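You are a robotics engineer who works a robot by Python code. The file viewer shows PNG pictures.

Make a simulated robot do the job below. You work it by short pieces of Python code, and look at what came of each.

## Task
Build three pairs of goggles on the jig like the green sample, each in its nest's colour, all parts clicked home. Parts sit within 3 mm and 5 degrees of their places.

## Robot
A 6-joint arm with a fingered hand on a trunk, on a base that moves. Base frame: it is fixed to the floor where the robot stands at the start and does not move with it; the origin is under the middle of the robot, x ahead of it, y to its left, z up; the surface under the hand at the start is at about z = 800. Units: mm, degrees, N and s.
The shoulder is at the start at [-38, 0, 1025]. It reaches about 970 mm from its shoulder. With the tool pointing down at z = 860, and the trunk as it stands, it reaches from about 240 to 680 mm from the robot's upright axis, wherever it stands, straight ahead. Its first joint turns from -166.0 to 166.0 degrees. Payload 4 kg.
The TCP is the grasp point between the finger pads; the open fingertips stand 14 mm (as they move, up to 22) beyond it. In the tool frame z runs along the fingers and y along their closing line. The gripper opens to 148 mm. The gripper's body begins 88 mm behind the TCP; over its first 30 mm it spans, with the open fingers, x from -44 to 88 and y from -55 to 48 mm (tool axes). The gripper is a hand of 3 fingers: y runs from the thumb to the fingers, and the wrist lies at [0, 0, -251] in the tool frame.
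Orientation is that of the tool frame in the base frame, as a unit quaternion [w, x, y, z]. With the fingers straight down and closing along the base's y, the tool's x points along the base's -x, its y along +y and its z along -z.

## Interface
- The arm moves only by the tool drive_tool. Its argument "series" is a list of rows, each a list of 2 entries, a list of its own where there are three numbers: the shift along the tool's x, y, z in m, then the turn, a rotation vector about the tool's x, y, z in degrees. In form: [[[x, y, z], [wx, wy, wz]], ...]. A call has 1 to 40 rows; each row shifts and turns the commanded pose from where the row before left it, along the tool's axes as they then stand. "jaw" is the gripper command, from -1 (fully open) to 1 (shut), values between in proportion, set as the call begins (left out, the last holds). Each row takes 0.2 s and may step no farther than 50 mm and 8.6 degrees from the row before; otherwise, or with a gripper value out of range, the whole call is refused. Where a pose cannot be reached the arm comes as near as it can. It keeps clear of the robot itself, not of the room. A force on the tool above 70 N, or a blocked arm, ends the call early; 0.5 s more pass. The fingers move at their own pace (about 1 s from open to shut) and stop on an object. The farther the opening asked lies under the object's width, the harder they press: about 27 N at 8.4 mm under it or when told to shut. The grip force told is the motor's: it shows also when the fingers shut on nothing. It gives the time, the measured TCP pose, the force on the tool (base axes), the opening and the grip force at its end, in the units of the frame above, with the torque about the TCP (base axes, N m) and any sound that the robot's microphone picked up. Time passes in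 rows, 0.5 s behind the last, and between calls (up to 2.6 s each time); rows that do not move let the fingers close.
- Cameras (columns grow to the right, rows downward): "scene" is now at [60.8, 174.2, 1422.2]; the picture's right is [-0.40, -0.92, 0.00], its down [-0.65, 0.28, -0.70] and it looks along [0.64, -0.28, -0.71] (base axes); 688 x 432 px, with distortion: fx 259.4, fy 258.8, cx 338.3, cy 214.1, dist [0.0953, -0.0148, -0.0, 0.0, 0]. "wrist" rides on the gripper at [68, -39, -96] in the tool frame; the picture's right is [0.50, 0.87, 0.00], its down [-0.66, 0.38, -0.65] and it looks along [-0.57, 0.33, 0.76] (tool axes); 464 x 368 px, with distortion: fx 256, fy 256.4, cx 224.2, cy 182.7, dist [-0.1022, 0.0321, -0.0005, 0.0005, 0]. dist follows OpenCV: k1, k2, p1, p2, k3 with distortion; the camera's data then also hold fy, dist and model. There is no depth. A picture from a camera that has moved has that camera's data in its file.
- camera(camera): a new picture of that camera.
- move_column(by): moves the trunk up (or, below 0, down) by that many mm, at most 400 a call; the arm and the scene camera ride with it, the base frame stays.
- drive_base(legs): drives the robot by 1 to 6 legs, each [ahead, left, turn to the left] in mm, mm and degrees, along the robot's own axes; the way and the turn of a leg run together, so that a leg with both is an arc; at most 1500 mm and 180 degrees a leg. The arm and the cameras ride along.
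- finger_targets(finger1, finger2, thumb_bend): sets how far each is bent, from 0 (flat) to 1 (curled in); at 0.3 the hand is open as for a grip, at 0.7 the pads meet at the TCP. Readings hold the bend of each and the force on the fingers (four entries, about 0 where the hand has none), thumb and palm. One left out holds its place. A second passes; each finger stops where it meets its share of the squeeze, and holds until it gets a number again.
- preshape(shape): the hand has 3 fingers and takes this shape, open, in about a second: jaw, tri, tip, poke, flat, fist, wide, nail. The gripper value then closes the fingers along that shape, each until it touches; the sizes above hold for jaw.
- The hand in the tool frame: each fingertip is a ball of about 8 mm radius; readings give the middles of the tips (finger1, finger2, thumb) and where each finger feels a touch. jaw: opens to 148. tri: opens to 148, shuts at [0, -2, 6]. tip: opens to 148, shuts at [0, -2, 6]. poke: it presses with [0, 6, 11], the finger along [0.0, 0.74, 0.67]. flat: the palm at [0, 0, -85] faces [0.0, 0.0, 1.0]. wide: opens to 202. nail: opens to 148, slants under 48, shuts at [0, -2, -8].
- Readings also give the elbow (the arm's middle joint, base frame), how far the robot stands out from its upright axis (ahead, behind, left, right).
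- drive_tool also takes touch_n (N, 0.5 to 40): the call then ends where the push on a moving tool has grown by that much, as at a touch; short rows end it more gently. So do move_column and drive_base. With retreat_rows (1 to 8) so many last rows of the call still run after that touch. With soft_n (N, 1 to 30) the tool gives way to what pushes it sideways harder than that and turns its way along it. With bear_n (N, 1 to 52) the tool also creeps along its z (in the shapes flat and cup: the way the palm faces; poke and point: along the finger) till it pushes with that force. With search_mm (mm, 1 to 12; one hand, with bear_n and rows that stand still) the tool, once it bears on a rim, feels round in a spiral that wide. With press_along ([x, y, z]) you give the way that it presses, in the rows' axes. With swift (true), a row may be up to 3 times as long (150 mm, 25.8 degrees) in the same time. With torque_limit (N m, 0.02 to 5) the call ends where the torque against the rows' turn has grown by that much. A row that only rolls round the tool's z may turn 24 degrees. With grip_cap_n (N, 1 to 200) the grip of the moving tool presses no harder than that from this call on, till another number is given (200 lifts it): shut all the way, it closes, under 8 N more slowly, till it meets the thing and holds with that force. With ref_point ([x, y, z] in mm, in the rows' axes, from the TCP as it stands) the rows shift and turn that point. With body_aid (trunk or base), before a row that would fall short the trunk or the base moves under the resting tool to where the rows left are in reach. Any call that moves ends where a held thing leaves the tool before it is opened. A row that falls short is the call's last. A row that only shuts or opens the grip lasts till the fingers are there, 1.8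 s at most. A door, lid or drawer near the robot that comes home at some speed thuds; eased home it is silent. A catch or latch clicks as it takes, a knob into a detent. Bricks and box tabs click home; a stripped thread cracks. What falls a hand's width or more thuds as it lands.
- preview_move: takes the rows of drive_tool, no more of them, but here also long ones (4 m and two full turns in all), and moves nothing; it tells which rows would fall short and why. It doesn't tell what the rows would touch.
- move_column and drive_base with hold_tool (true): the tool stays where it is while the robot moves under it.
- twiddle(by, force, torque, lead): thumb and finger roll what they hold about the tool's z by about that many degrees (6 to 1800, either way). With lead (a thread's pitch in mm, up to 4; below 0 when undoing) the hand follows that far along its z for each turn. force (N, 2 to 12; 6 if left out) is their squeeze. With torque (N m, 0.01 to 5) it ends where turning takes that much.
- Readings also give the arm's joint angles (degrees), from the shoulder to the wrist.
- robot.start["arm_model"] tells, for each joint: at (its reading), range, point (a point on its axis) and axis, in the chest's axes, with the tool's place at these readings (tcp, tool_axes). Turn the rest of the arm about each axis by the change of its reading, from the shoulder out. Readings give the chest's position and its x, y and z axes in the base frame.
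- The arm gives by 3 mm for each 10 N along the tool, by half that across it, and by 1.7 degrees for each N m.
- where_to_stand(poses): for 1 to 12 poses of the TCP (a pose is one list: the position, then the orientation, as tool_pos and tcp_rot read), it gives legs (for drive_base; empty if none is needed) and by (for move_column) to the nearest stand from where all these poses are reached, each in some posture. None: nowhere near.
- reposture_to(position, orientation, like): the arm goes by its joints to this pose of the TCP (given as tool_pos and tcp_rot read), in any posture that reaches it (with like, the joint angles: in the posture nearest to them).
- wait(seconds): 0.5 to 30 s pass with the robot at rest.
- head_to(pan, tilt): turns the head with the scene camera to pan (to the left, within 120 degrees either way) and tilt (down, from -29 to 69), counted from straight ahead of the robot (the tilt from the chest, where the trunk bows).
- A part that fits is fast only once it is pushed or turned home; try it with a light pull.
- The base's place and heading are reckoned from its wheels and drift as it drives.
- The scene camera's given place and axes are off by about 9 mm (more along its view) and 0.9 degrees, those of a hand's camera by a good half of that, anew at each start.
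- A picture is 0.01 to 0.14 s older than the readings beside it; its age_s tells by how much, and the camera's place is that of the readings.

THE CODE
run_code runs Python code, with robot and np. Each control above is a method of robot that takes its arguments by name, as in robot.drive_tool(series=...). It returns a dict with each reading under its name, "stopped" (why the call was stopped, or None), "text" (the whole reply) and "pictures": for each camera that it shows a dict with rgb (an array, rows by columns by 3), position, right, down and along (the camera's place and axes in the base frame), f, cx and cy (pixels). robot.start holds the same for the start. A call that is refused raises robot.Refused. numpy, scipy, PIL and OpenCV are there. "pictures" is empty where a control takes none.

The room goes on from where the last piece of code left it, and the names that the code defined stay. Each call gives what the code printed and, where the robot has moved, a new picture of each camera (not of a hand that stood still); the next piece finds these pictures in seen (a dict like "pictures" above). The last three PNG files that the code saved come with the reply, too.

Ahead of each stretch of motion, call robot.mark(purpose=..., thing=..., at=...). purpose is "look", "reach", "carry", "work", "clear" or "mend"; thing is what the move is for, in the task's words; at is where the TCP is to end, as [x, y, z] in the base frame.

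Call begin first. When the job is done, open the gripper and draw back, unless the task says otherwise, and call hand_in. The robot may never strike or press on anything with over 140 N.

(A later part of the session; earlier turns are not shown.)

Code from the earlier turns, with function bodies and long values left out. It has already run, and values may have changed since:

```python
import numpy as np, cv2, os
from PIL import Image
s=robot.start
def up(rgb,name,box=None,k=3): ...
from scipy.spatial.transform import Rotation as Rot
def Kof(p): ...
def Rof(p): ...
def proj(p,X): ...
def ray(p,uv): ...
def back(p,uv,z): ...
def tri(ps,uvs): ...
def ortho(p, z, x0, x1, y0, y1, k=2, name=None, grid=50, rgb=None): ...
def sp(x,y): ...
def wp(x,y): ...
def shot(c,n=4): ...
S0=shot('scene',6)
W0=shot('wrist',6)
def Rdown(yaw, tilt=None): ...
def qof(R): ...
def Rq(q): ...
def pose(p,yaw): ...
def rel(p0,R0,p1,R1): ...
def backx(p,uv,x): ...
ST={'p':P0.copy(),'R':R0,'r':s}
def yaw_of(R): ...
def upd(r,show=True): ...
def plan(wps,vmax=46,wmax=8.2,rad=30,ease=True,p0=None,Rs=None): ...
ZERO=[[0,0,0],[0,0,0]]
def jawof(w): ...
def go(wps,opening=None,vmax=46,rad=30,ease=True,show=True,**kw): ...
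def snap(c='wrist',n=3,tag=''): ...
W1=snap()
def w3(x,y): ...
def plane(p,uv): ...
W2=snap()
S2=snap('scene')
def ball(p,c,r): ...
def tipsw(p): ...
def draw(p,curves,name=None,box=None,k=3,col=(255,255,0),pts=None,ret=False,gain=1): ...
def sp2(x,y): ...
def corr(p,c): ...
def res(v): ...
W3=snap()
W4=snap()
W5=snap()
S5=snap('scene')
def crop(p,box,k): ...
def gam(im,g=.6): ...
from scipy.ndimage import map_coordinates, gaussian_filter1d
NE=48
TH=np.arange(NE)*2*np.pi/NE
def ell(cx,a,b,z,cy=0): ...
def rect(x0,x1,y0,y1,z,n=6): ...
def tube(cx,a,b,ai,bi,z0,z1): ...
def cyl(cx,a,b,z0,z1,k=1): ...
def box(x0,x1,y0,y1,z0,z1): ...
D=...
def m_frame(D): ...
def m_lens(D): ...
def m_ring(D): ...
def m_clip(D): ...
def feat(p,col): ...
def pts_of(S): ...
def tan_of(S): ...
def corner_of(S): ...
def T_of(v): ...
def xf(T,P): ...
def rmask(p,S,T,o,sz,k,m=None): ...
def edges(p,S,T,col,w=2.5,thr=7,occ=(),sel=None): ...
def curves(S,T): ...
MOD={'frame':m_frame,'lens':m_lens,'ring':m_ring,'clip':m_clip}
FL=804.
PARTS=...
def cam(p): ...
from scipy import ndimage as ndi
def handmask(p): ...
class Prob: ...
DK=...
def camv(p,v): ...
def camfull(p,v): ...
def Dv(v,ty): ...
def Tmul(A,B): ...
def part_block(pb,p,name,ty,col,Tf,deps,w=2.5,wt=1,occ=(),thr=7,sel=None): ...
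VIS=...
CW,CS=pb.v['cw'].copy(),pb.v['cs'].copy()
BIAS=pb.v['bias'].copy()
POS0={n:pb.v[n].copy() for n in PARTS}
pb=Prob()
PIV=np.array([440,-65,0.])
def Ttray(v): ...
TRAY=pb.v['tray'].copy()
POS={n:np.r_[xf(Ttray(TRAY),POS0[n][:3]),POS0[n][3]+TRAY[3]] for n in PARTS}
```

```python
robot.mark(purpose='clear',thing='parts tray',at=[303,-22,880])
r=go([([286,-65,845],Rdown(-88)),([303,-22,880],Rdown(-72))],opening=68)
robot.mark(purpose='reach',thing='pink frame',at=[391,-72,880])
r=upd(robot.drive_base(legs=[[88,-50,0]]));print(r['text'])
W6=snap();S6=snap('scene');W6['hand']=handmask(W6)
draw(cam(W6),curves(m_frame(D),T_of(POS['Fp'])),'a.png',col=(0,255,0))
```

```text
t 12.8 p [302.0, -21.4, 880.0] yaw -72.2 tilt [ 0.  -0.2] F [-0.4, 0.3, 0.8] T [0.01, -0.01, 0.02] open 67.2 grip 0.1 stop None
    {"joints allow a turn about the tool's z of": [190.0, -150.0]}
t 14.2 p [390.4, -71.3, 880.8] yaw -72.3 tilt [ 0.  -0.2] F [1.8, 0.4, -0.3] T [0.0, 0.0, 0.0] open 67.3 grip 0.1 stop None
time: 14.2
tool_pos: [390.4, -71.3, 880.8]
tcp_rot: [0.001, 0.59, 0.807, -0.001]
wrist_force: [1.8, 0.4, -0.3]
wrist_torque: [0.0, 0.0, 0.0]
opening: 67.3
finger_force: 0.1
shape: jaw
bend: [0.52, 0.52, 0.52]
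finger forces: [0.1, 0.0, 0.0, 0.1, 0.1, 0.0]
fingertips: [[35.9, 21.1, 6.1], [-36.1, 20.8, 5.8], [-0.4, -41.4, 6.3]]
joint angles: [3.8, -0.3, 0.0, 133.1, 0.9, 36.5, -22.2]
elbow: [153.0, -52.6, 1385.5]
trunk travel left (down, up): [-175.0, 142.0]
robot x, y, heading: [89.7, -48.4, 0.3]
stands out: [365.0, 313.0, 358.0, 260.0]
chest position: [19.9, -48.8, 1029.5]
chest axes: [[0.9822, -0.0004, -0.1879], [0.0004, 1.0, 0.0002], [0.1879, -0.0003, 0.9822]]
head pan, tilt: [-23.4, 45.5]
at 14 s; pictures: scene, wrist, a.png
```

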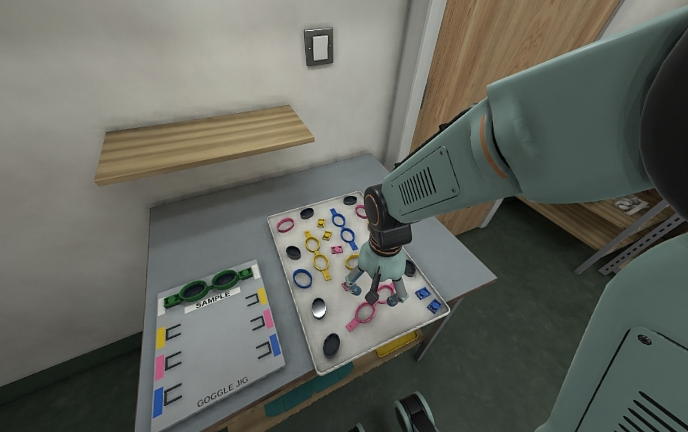

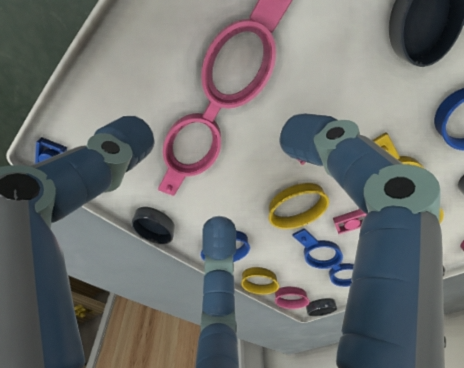

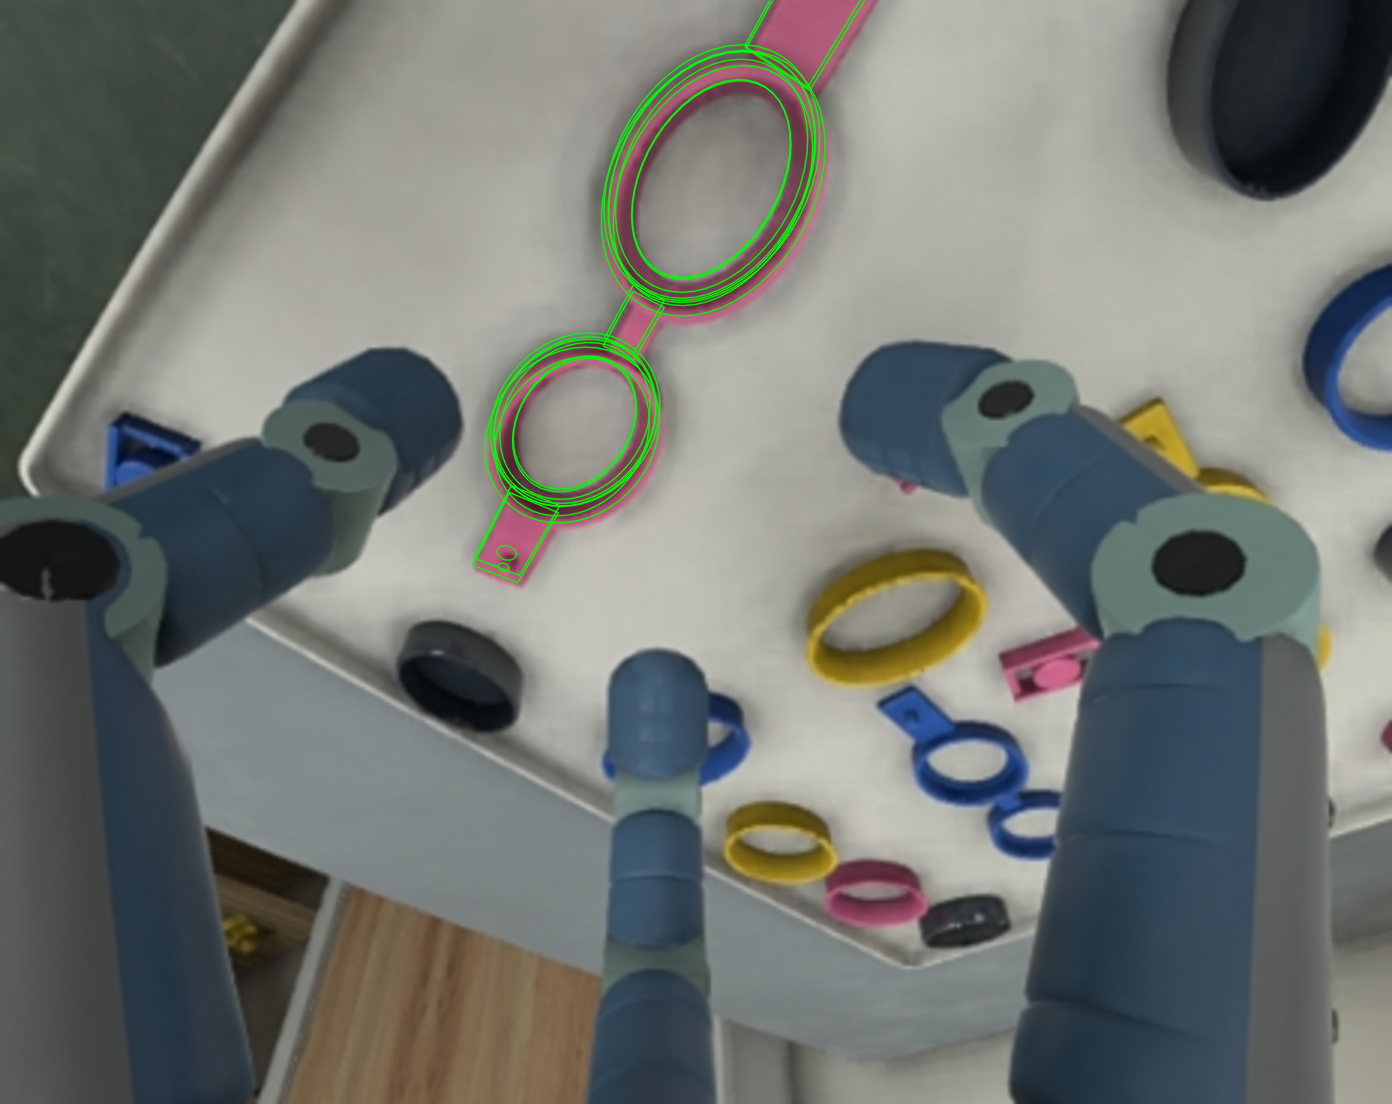

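```python
D.update(rl=1.2,rlh=3.)
def m_ring(D): return [tube(0,D['ra'],D['rb'],D['ra']-D['rw'],D['rb']-D['rw'],0,D['rh']-D['rlh']),tube(0,D['ra']+D['rl'],D['rb']+D['rl'],D['ra']-D['rw'],D['rb']-D['rw'],D['rh']-D['rlh'],D['rh'])]
MOD['ring']=m_ring;DK['ring']=['ra','rb','rw','rh','rl','rlh']
pb=Prob();pb.add('cw',CW,[3,3,3,.4,.4,.4],np.zeros(6));pb.add('cs',CS,[6,6,9,.6,.6,.6],np.zeros(6));pb.add('bias',BIAS,.2,np.zeros(4))
for ty in('frame','lens','ring'): pb.add('d'+ty,[D[k] for k in DK[ty]],[.3 if k in('flh','rlh','fw') else 2 for k in DK[ty]])
for n in PARTS: pb.add(n,POS0[n],[20,20,1e-6,30])
for p in (W0,W1,W2,W3,W5,W6): pb.add('p%d'%p['id'],np.zeros(6),[.4,.4,.4,.12,.12,.12])
pb.add('p%d'%S6['id'],np.zeros(6),[1,1,1,.12,.12,.12])
pb.add('tray',TRAY,[10,10,1e-6,3]);pb.add('tray2',TRAY,[10,10,1e-6,3])
VIS2=[(p,ns,None) for p,ns in VIS]+[(W5,['Fp','L6'],'tray'),(S5,['Fy','Fb','L2','L3','L4','L5','B1','Y1','Y2','P1','P2'],'tray'),(W6,['Fp','Fb','Fy','L2','L6','L5','B1','Y1','Y2','P2'],'tray2'),(S6,['Fy','Fb','L1','L3','L4','L5','B1','P1'],'tray2')]
def addvis(pb,V,w):
    for p,ns,tr in V:
        for n in ns:
            Tf=(lambda v,n=n:T_of(v[n])) if tr is None else (lambda v,n=n,tr=tr:Tmul(Ttray(v[tr]),T_of(v[n])))
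            part_block(pb,p,n,PARTS[n][0],PARTS[n][1],Tf,[n]+([tr] if tr else []),w=w,wt=1 if p['cam']=='wrist' else .4)
for w,c in((3,1.5),(2,.6),(2,.5)):
    pb.bl=[];addvis(pb,VIS2,w);pb.solve(2,c=c);print(pb.rms,pb.n)
np.set_printoptions(suppress=True,linewidth=160)
for k in pb.v: print(k,pb.v[k].round(2),pb.sd[k].round(2))
pbG=pb
CW,CS=pb.v['cw'].copy(),pb.v['cs'].copy();BIAS=pb.v['bias'].copy()
for ty in('frame','lens','ring'): D.update(zip(DK[ty],pb.v['d'+ty]))
TRAY=pb.v['tray2'].copy();POS={n:np.r_[xf(Ttray(TRAY),pb.v[n][:3]),pb.v[n][3]+TRAY[3]] for n in PARTS}
# nominal mount in the tool frame
sA,cA=0.6537,0.7568
RM=np.array([[.5,.8660,0],[-.8660*cA,.5*cA,-sA],[-.8660*sA,.5*sA,cA]]);PM=np.array([67.9,-39.2,-96.])
def toolcam():
    q={k:W0[k] for k in('f','fy','cx','cy','dist')};q.update(position=PM,right=RM[0],down=RM[1],along=RM[2]);return corr(q,CW)
tc=toolcam()
u1=np.array([.866,.5,0]);n1=np.array([.5,-.866,0]);ut=np.array([0,-1,0]);nt=np.array([1,0,0])
for r_,a,b,c_,d in((82,(1216,332),(1276,565),(68,337),None),(58,(1109,369),(1281,566),(228,405),None),(45,(1026,393),(1220,563),(307,434),(37,561)),(41.5,(1005,399),(1198,563),(331,441),(57,560))):
    out=[]
    for uv,u,n,h in((a,u1,n1,9.5),(c_,ut,nt,9.5),(b,u1,n1,11.5),(d,ut,nt,11.5)):
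        if uv is None: continue
        dd=ray(tc,w3(*uv))[0];X=tc['position']+dd*(h-tc['position']@n)/(dd@n);out.append((round(X@u,1),round(X[2],1)))
    print(r_,np.array(out).tolist())
draw(cam(W6),[ball(cam(W6),c,9) for c in tipsw(W6)]+curves(m_ring(D),T_of(POS['Y1']))+curves(m_lens(D),T_of(POS['L2'])),'a.png',col=(0,255,0))
Image.fromarray(np.hstack([crop(W6,(262,175,336,236),10),gam(crop(W6,(385,5,464,66),10))])).save('b.png')
```

```text
0.2585780720261001 8327
0.2344158726630296 8941
0.23091578653958877 9511
cw [ 2.37 -5.58  1.22  0.78  0.14 -0.25] [0.47 0.57 0.47 0.06 0.13 0.14]
cs [-4.78  7.24 12.51  0.07 -0.61 -0.13] [1.16 1.26 1.12 0.08 0.13 0.14]
bias [ 0.42 -0.15  0.09 -0.34] [0.02 0.04 0.02 0.06]
dframe [33.89 27.33 20.27  7.28  6.39  0.07 89.8   7.44  2.6   3.91  4.62  2.38] [0.05 0.06 0.04 0.08 0.05 0.07 0.13 0.05 0.08 0.09 0.14 0.1 ]
dlens [23.73 16.73 13.05] [0.11 0.1  0.13]
dring [26.61 19.8   0.68 11.75  2.24  1.87] [0.08 0.08 0.09 0.1  0.08 0.17]
Fp [524.07 -73.85 804.   -72.1 ] [0.65 1.04 0.   0.18]
Fy [717.76   2.48 804.    -0.75] [0.81 1.61 0.   0.19]
Fb [ 775.37 -106.48  804.     -1.05] [0.95 1.78 0.   0.21]
L1 [478.83  59.08 804.   -46.16] [0.61 0.92 0.   0.71]
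L2 [564.9   54.83 804.   -17.07] [0.68 1.16 0.   0.7 ]
L3 [742.42  61.67 804.    24.  ] [0.89 1.69 0.   1.21]
L4 [873.45 -24.57 804.   -72.06] [1.08 2.09 0.   2.06]
L5 [ 873.57 -178.93  804.    -96.23] [1.27 2.09 0.   2.07]
L6 [ 570.34 -201.59  804.    -14.22] [0.93 1.21 0.   0.7 ]
B1 [655.73  64.39 804.    19.89] [0.77 1.43 0.   0.75]
B2 [ 646.71 -175.84  804.    -93.95] [0.95 1.42 0.   0.87]
Y1 [643.98 -82.29 804.   -89.82] [0.78 1.39 0.   0.73]
Y2 [ 734.9  -195.28  804.     -4.03] [1.08 1.67 0.   0.95]
P1 [854.19  51.95 804.   -61.99] [1.02 2.03 0.   1.15]
P2 [ 809.45 -193.54  804.      5.  ] [1.17 1.89 0.   1.02]
p1 [ 0.47 -0.27 -0.42  0.02  0.04  0.08] [0.38 0.38 0.38 0.08 0.07 0.07]
p2 [-0.51  1.01  0.75 -0.02 -0.1  -0.09] [0.31 0.28 0.29 0.06 0.06 0.06]
p4 [-0.04  0.04  0.23 -0.09  0.09  0.  ] [0.3  0.28 0.26 0.06 0.07 0.07]
p6 [ 0.16 -0.71 -0.08  0.14  0.08  0.09] [0.29 0.27 0.28 0.06 0.08 0.07]
p10 [ 0.07 -0.22 -0.19  0.05  0.12  0.09] [0.32 0.32 0.31 0.06 0.09 0.08]
p12 [-0.11  0.05 -0.27 -0.03 -0.21 -0.2 ] [0.39 0.33 0.3  0.06 0.08 0.08]
p13 [-0.35 -0.55  0.89 -0.06  0.07 -0.01] [0.8  0.82 0.7  0.06 0.07 0.09]
tray [-140.65   -0.53    0.      0.5 ] [0.26 0.41 0.   0.06]
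tray2 [-139.05    0.18    0.      0.45] [0.51 0.61 0.   0.09]
82 [[76.4, -16.4], [78.5, -17.9], [64.6, -49.1]]
58 [[65.3, -14.8], [61.0, -18.1], [64.8, -49.3]]
45 [[56.3, -12.7], [52.1, -17.5], [61.3, -47.0], [64.3, -47.9]]
41.5 [[54.0, -12.1], [49.4, -17.0], [59.9, -46.3], [63.2, -47.1]]
at 14 s; pictures: a.png, b.png
```

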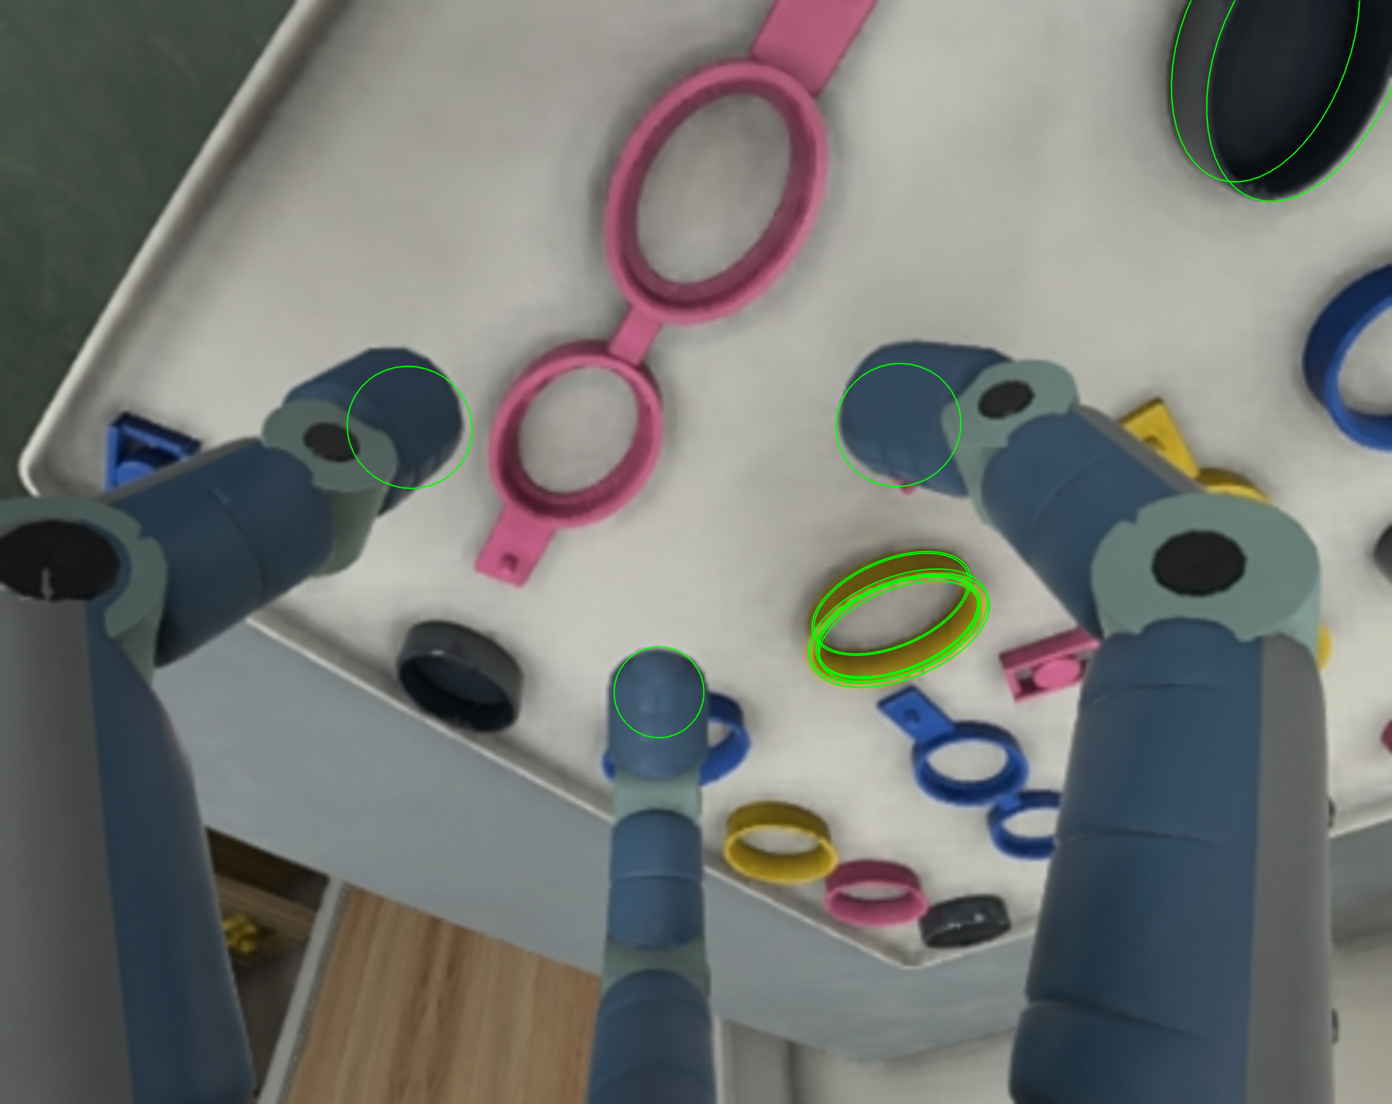

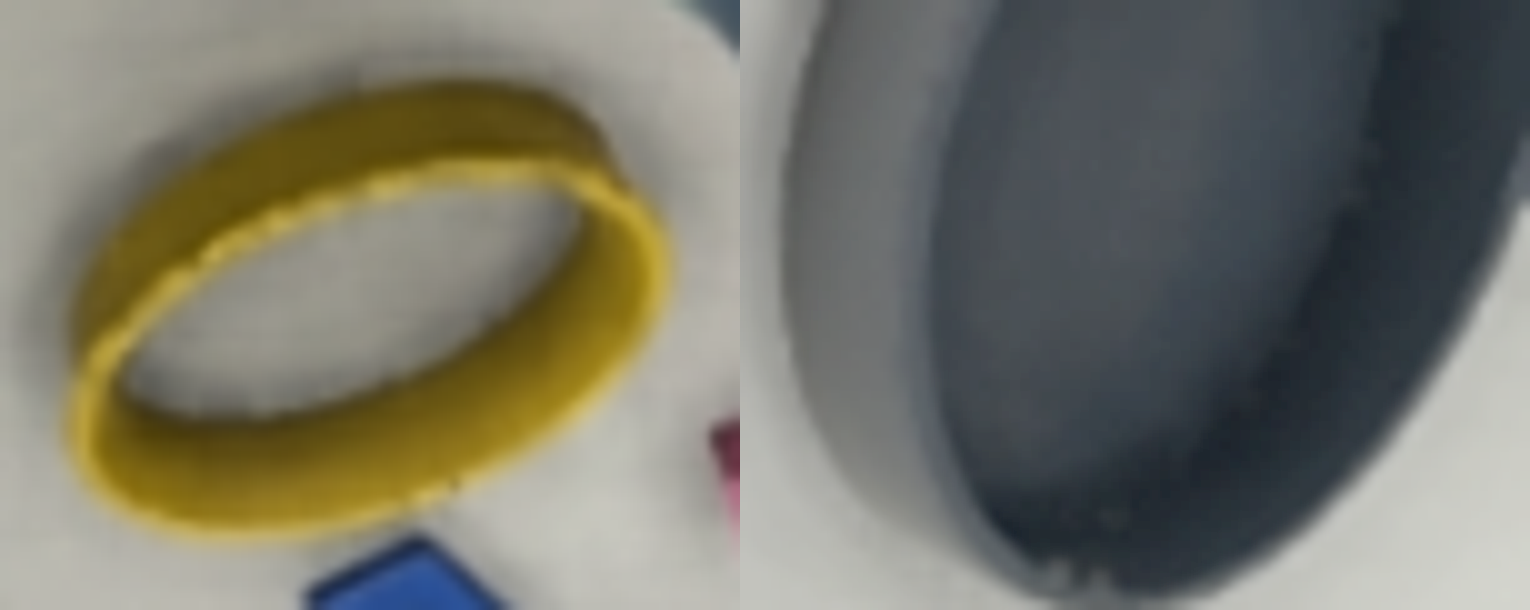

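```python
def toolpose(p):
    R=Rof(p).T@RM   # tool->base
    R=Rot.from_matrix(R); return p['position']-R.apply(PM),R
def ori(R):
    z=R.apply([0,0,1]); return np.r_[yaw_of(R),np.degrees(z[:2])].round(2)
for p in (W0,W1,W2,W3,W4,W5,W6):
    a,R=toolpose(p); print(a.round(1),p['tp'],(a-p['tp']).round(1),ori(R),ori(p['tR']),p['age_s'])
def m_ring(D): 
    return [[ell(0,D['ra'],D['rb'],0),ell(0,D['ra']+D['rl'],D['rb']+D['rl'],D['rh']),ell(0,D['ra']-D['rw'],D['rb']-D['rw'],0),ell(0,D['ra']+D['rl']-D['rw2'],D['rb']+D['rl']-D['rw2'],D['rh'])]]
D.update(rw2=1.8,rw=1.8,flh=1.0);MOD['ring']=m_ring;DK['ring']=['ra','rb','rw','rh','rl','rw2']
pb=pbG;pb.add('dring',[D[k] for k in DK['ring']],1.5)
for w,c in((2,.6),(2,.5)):
    pb.bl=[];addvis(pb,VIS2,w);pb.solve(2,c=c);print(pb.rms,pb.n)
for k in('cw','cs','bias','dframe','dlens','dring','tray2'): print(k,pb.v[k].round(2),pb.sd[k].round(2))
def adopt(pb):
    global CW,CS,BIAS
    CW,CS=pb.v['cw'].copy(),pb.v['cs'].copy();BIAS=pb.v['bias'].copy()
    for ty in DK:
        if 'd'+ty in pb.v: D.update(zip(DK[ty],pb.v['d'+ty]))
adopt(pb);TRAY=pb.v['tray2'].copy();POS={n:np.r_[xf(Ttray(TRAY),pb.v[n][:3]),pb.v[n][3]+TRAY[3]] for n in PARTS}
print(POS['Fp'])
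ortho(cam(S6),814,280,790,-260,420,2,'a.png')
up(S6['rgb'],'b.png',(155,255,275,320),11)
```

```text
[ 293.4  181.6 1113.8] [ 293.2  180.8 1114.2] [ 0.2  0.8 -0.4] [ 0.03 -0.05  0.08] [-0.  0.  0.] 0.029
[ 383.7   45.6 1001.6] [ 385.3   43.4 1002. ] [-1.6  2.2 -0.4] [-50.05  -0.28   0.21] [-49.95  -0.26   0.25] 0.035
[436.1 -60.4 879.7] [436.9 -61.5 879. ] [-0.8  1.1  0.7] [-89.82   0.29  -0.16] [-90.     0.16  -0.16] 0.035
[440.4 -66.  818.3] [440.  -64.6 818.8] [ 0.4 -1.4 -0.5] [-90.15  -0.06   0.08] [-90.16  -0.08   0.08] 0.045
[409.8 -65.6 819.9] [410.6 -65.9 821.5] [-0.8  0.3 -1.6] [-90.15  -0.03  -0.01] [-90.16  -0.08   0.08] 0.034
[283.6 -66.2 818.9] [283.1 -66.2 819.5] [ 0.5  0.  -0.6] [-89.7    0.11   0.02] [-89.68   0.08  -0.08] 0.026
[391.3 -70.7 879.4] [390.4 -71.3 880.8] [ 0.9  0.6 -1.4] [-72.25  -0.01  -0.17] [-72.34   0.02  -0.16] 0.018
0.23027558252369526 8502
0.2231183536227172 8763
cw [ 2.44 -5.41  1.06  0.78  0.14 -0.23] [0.48 0.58 0.47 0.06 0.13 0.14]
cs [-4.93  6.99 11.96  0.06 -0.61 -0.12] [1.19 1.31 1.16 0.08 0.13 0.14]
bias [ 0.38 -0.15  0.06 -0.33] [0.02 0.04 0.02 0.06]
dframe [33.92 27.38 20.32  7.3   6.45  0.06 90.01  7.47  2.67  3.93  4.65  2.46] [0.05 0.06 0.04 0.08 0.05 0.06 0.13 0.05 0.08 0.09 0.14 0.1 ]
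dlens [23.74 16.74 13.08] [0.11 0.1  0.13]
dring [26.63 19.79  0.62 11.84  2.29  2.9 ] [0.1  0.09 0.13 0.11 0.1  0.17]
tray2 [-139.24    0.16    0.      0.45] [0.52 0.62 0.   0.1 ]
[385.23362042 -73.08900041 804.         -71.62948184]
at 14 s; pictures: a.png, b.png
```

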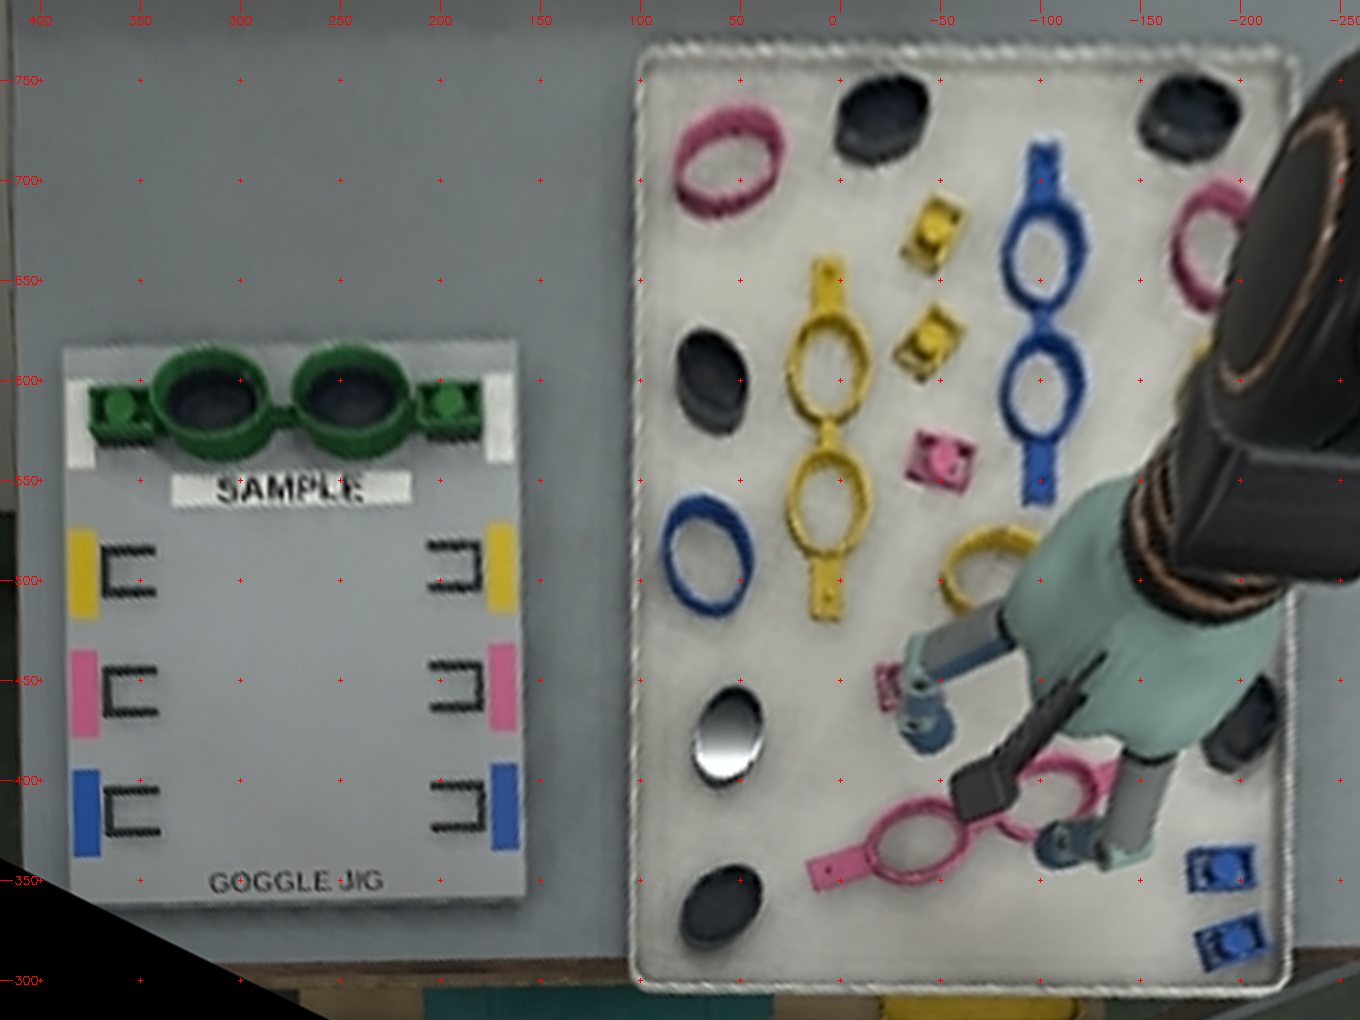

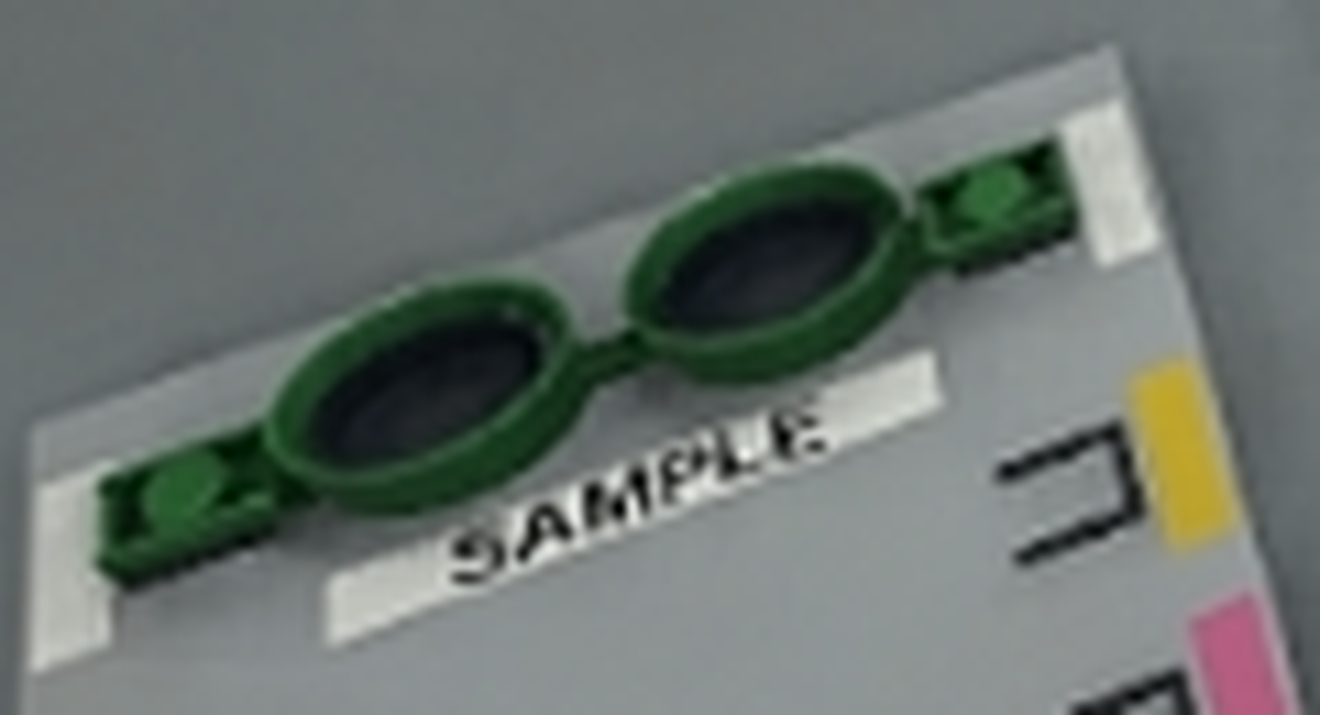

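```python
def sync(reset=False,show=True):
    p=robot.camera(camera='wrist')['pictures']['wrist']; a,R=toolpose(p); ST['q'],ST['qR']=a,R
    if reset or 'c' not in ST: ST['c'],ST['cR']=a.copy(),R
    if show: print('   at',a.round(1),ori(R),'off cmd',(a-ST['c']).round(1),(ori(R)-ori(ST['cR'])).round(2))
def brief(r):
    ex={k:v for k,v in r.items() if k not in s and k not in('text','pictures',"joints allow a turn about the tool's z of") and not k.startswith('stopped in')}
    print('t',r['time'],'F',r['wrist_force'],'T',r['wrist_torque'],'open',r['opening'],'grip',r['finger_force'],'ff',r['finger forces'][:2]+r['finger forces'][4:5],'stop',r['stopped'],ex if ex else '')
def go(wps,opening=None,vmax=46,rad=30,ease=True,tail=0,**kw):
    rows=plan(wps,vmax=vmax,rad=rad,ease=ease,p0=ST['c'],Rs=ST['cR'])+[ZERO]*tail
    if opening is not None: kw['jaw']=jawof(opening)
    for i in range(0,len(rows),40):
        r=robot.drive_tool(series=rows[i:i+40],**kw)
        if r['stopped']: break
    upd(r,False);brief(r)
    ST['c'],ST['cR']=np.array(wps[-1][0],float),wps[-1][1]
    sync(reset=bool(r['stopped']) or 'bear_n' in kw or 'soft_n' in kw); return r
def still(n=1,opening=None,**kw):
    if opening is not None: kw['jaw']=jawof(opening)
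    r=robot.drive_tool(series=[ZERO]*n,**kw);upd(r,False);brief(r);sync(reset=bool(r['stopped']) or 'bear_n' in kw or 'soft_n' in kw);return r
def look(tag=''):
    p=snap('wrist',3,tag);p['hand']=handmask(p);p['q'],p['qR']=toolpose(p);return p
sync(True)
def grasp_pose(v,off,dyaw,z):
    # off: the part's centre in the tool frame (x,y)
    R=Rdown(v[3]+dyaw); p=np.array([v[0],v[1],0.])-R.apply([off[0],off[1],0]);p[2]=z;return p,R
g,Rg=grasp_pose(POS['Fp'],(0,-15.5),0,819.0);print(g)
robot.mark(purpose='reach',thing='pink frame',at=list(g))
r=go([(g+[0,0,25],Rg),(g,Rg)],vmax=22,opening=62)
W7=look()
draw(cam(W7),curves(m_frame(D),T_of(POS['Fp'])),'a.png',col=(0,255,0))
```

```text
at [391.3 -70.7 879.4] [-72.25  -0.01  -0.17] off cmd [0. 0. 0.] [0. 0. 0.]
[399.94371415 -68.20400885 819.        ]
t 15.6 F [-0.9, -0.4, 0.0] T [0.0, 0.0, -0.02] open 62.7 grip 0.0 ff [0.0, 0.0, 0.0] stop None 
   at [400.  -67.4 820.2] [-71.73   0.04  -0.27] off cmd [0.  0.8 1.2] [-0.1   0.04 -0.27]
at 16 s; pictures: scene, wrist, a.png
```

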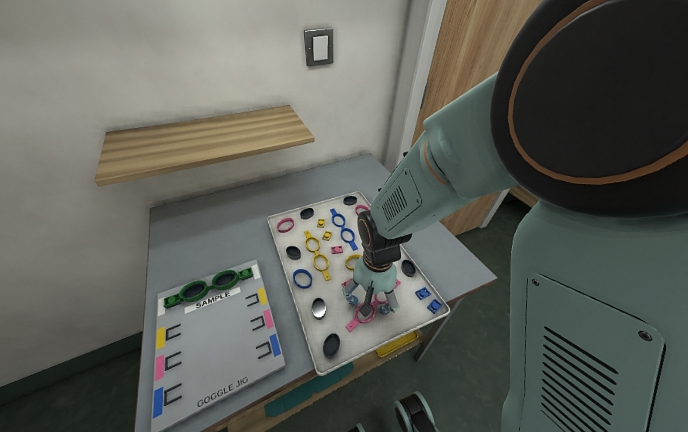

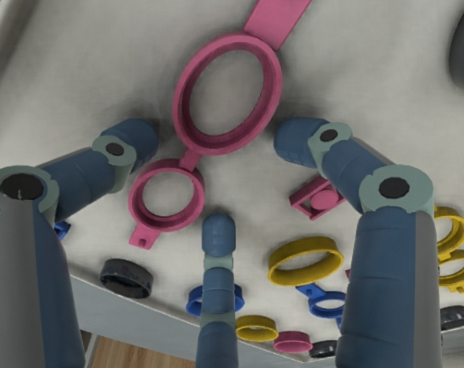

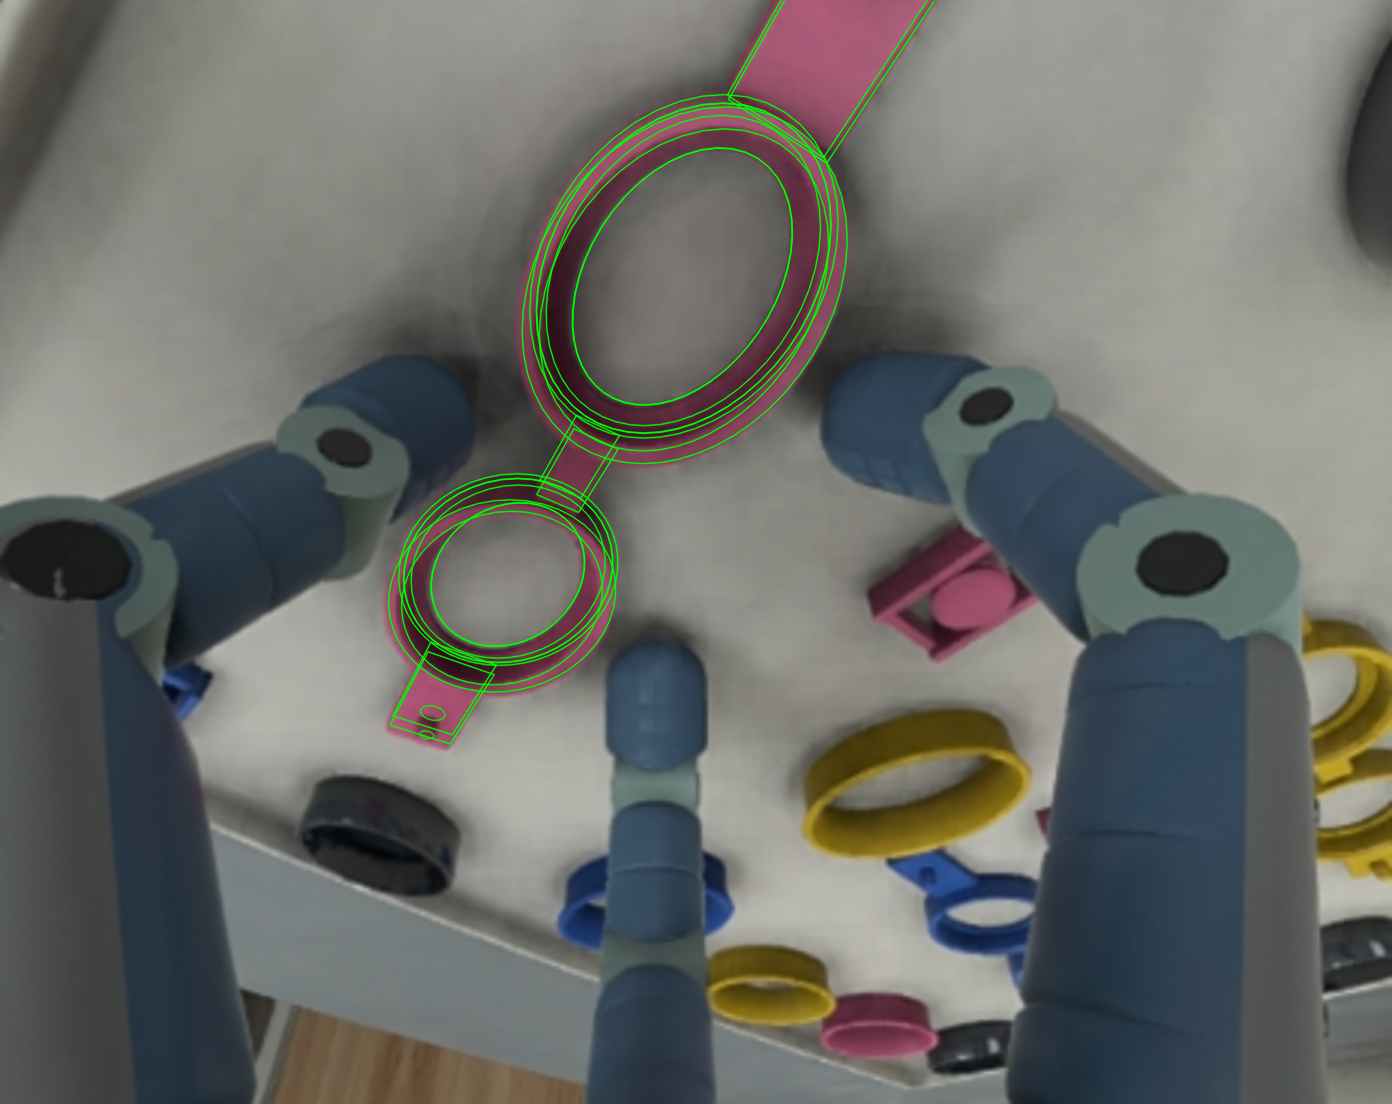

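```python
r=go([(g+[0,-.5,-1.8],Rg)])
r=still(1,opening=30,grip_cap_n=7)
print(r['fingertips'])
W8=look()
def fitpart(p,ty,col,v0,sig,ws=(4,2.5,2),occ=(),show=True,thr=7,extra=()):
    pb=Prob();pb.add('cw',CW,1e-6);pb.add('cs',CS,1e-6);pb.add('bias',BIAS,1e-6);pb.add('x',v0,sig)
    for w in ws:
        pb.bl=[]
        for q in [p]+list(extra): part_block(pb,q,'x',ty,col,lambda v:T_of(v['x']),['x'],w=w,occ=occ,thr=thr)
        pb.solve(2,c=max(.5,w/3.5))
    if show: print('   fit',ty,pb.v['x'].round(2),'sd',pb.sd['x'].round(2),'rms %.2f n %d'%(pb.rms,pb.n))
    return pb.v['x'].copy()
def Tt(p): return (p['q'],p['qR'].as_matrix())
def Tinv(T): return (-T[1].T@T[0],T[1].T)
def v_of(T):
    x=T[1][:,0];yaw=np.degrees(np.arctan2(x[1],x[0]));R=Rot.from_euler('z',-yaw,degrees=True)*Rot.from_matrix(T[1]);rv=R.as_rotvec(degrees=True)
    return np.r_[T[0],yaw,rv[:2]]
v7=fitpart(W7,'frame','pink',POS['Fp'],[5,5,1e-6,5])
v8=fitpart(W8,'frame','pink',np.r_[v7,0,0],[5,5,2,5,3,3])
H=Tmul(Tinv(Tt(W8)),T_of(v8));print('in hand',H[0].round(2),H[1].round(3))
draw(cam(W8),curves(m_frame(D),T_of(v8)),'a.png',col=(0,255,0))
```

```text
t 15.9 F [-0.1, 1.1, 1.6] T [0.02, -0.05, -0.03] open 62.7 grip 0.0 ff [0.5, 1.1, 0.0] stop None {'touch': [[34.6, 17.9, 15.0], [-34.2, 19.3, 14.9], None]}
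   at [399.3 -67.9 819.3] [-71.8    0.18  -0.18] off cmd [-0.6  0.8  2.1] [-0.17  0.18 -0.18]
t 17.4 F [-0.1, -0.2, 3.0] T [-0.04, 0.02, 0.01] open 31.1 grip 4.5 ff [0.5, 1.4, 2.6] stop None {'mean force': [-0.27, 0.05, 1.56], 'touch': [[17.6, 4.3, 6.8], [-18.6, 4.5, 6.4], [0.5, -16.8, 9.0]]}
   at [399.1 -68.  819.4] [-71.8    0.13  -0.19] off cmd [-0.9  0.7  2.2] [-0.17  0.13 -0.19]
[[13.8, 8.9, 3.0], [-14.1, 9.2, 3.1], [-0.4, -19.8, 4.1]]
   fit frame [385.22 -73.84 804.   -71.53] sd [0.03 0.04 0.   0.04] rms 0.88 n 296
   fit frame [385.86 -72.13 805.08 -73.08  -0.45  -0.18] sd [0.04 0.05 0.11 0.04 0.37 0.08] rms 0.23 n 240
in hand [  0.24 -13.85  14.31] [[-1.    -0.022 -0.001]
 [-0.022  1.     0.009]
 [ 0.001  0.009 -1.   ]]
at 17 s; pictures: scene, wrist, a.png
```

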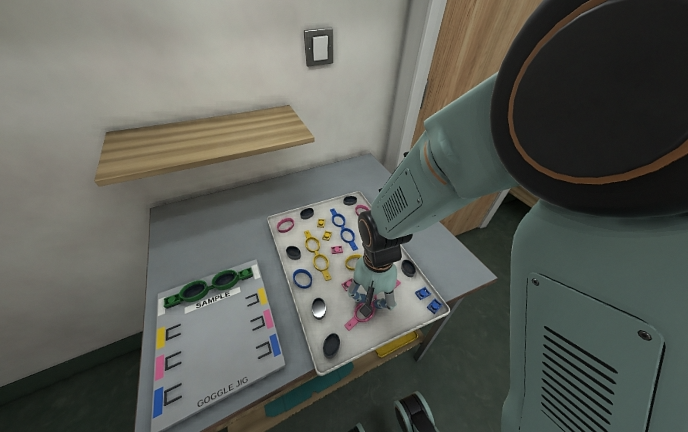

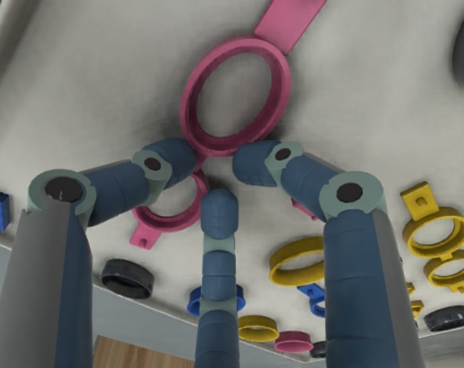

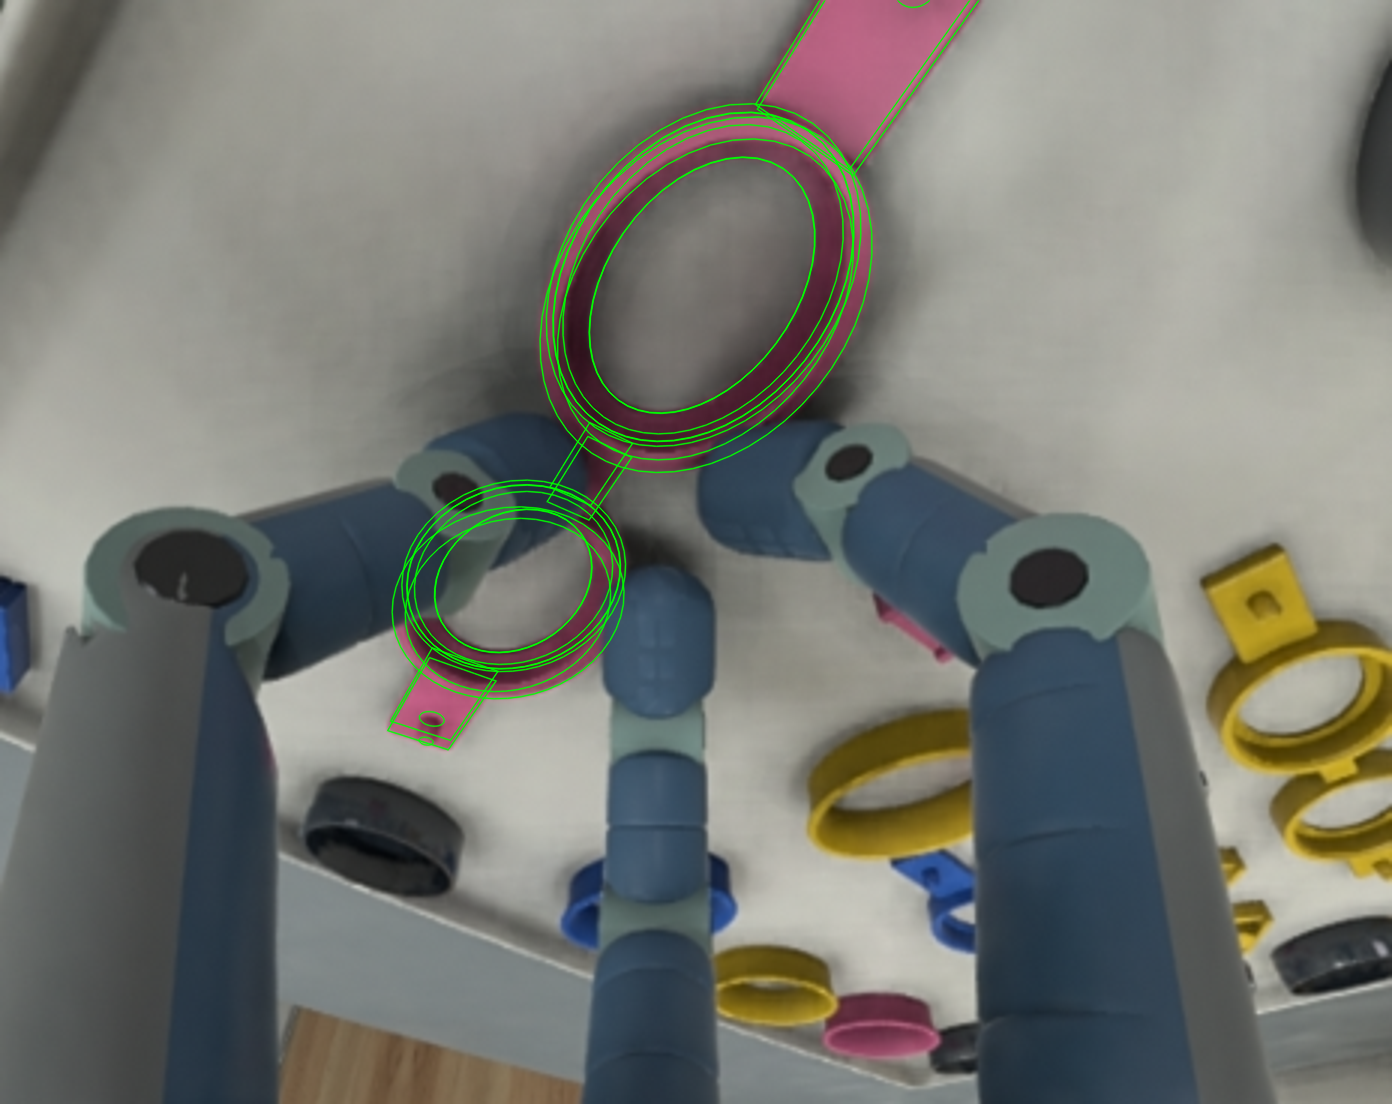

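```python
print(ST['r']['bend'],ST['r']['finger forces'])
robot.mark(purpose='carry',thing='pink frame',at=[460,272,830])
r=go([(g+[0,0,24],Rg)],vmax=8);print(r['fingertips'],r['bend'])
W9=look()
def inhand(p,ty,col,H,sig=(3,3,2,4,4,4),ws=(4,2.5,2),occ=(),thr=7):
    v0=v_of(Tmul(Tt(p),H)); v=fitpart(p,ty,col,v0,sig,ws=ws,occ=occ,thr=thr); Hn=Tmul(Tinv(Tt(p)),T_of(v))
    F=Rdown(0).as_matrix(); print('   in hand',Hn[0].round(2),'angles',v_of((Hn[0],F@Hn[1]))[3:].round(2)); return Hn,v
H,v=inhand(W9,'frame','pink',H)
draw(cam(W9),curves(m_frame(D),T_of(v)),'a.png',col=(0,255,0))
```

```text
[0.66, 0.66, 0.62] [0.5, 1.4, 0.1, 0.0, 2.6, 0.0]
t 18.6 F [-0.5, 0.6, -0.1] T [0.01, 0.0, 0.0] open 29.6 grip 0.0 ff [0.0, 0.0, 0.2] stop stopped in row 4: the held thing left the tool; the commanded pose is now the measured one 
   at [398.4 -68.9 827.9] [-71.72  -0.02  -0.19] off cmd [0. 0. 0.] [0. 0. 0.]
[[21.0, 11.1, 6.5], [-19.3, 11.4, 5.8], [0.2, -22.9, 6.0]] [0.62, 0.62, 0.62]
   fit frame [385.53 -72.82 808.15 -74.97   2.31  -7.52] sd [0.06 0.05 0.14 0.09 0.65 0.17] rms 0.72 n 192
   in hand [  0.37 -13.4   19.72] angles [-3.41  2.4  -7.34]
at 19 s; pictures: scene, wrist, a.png
```

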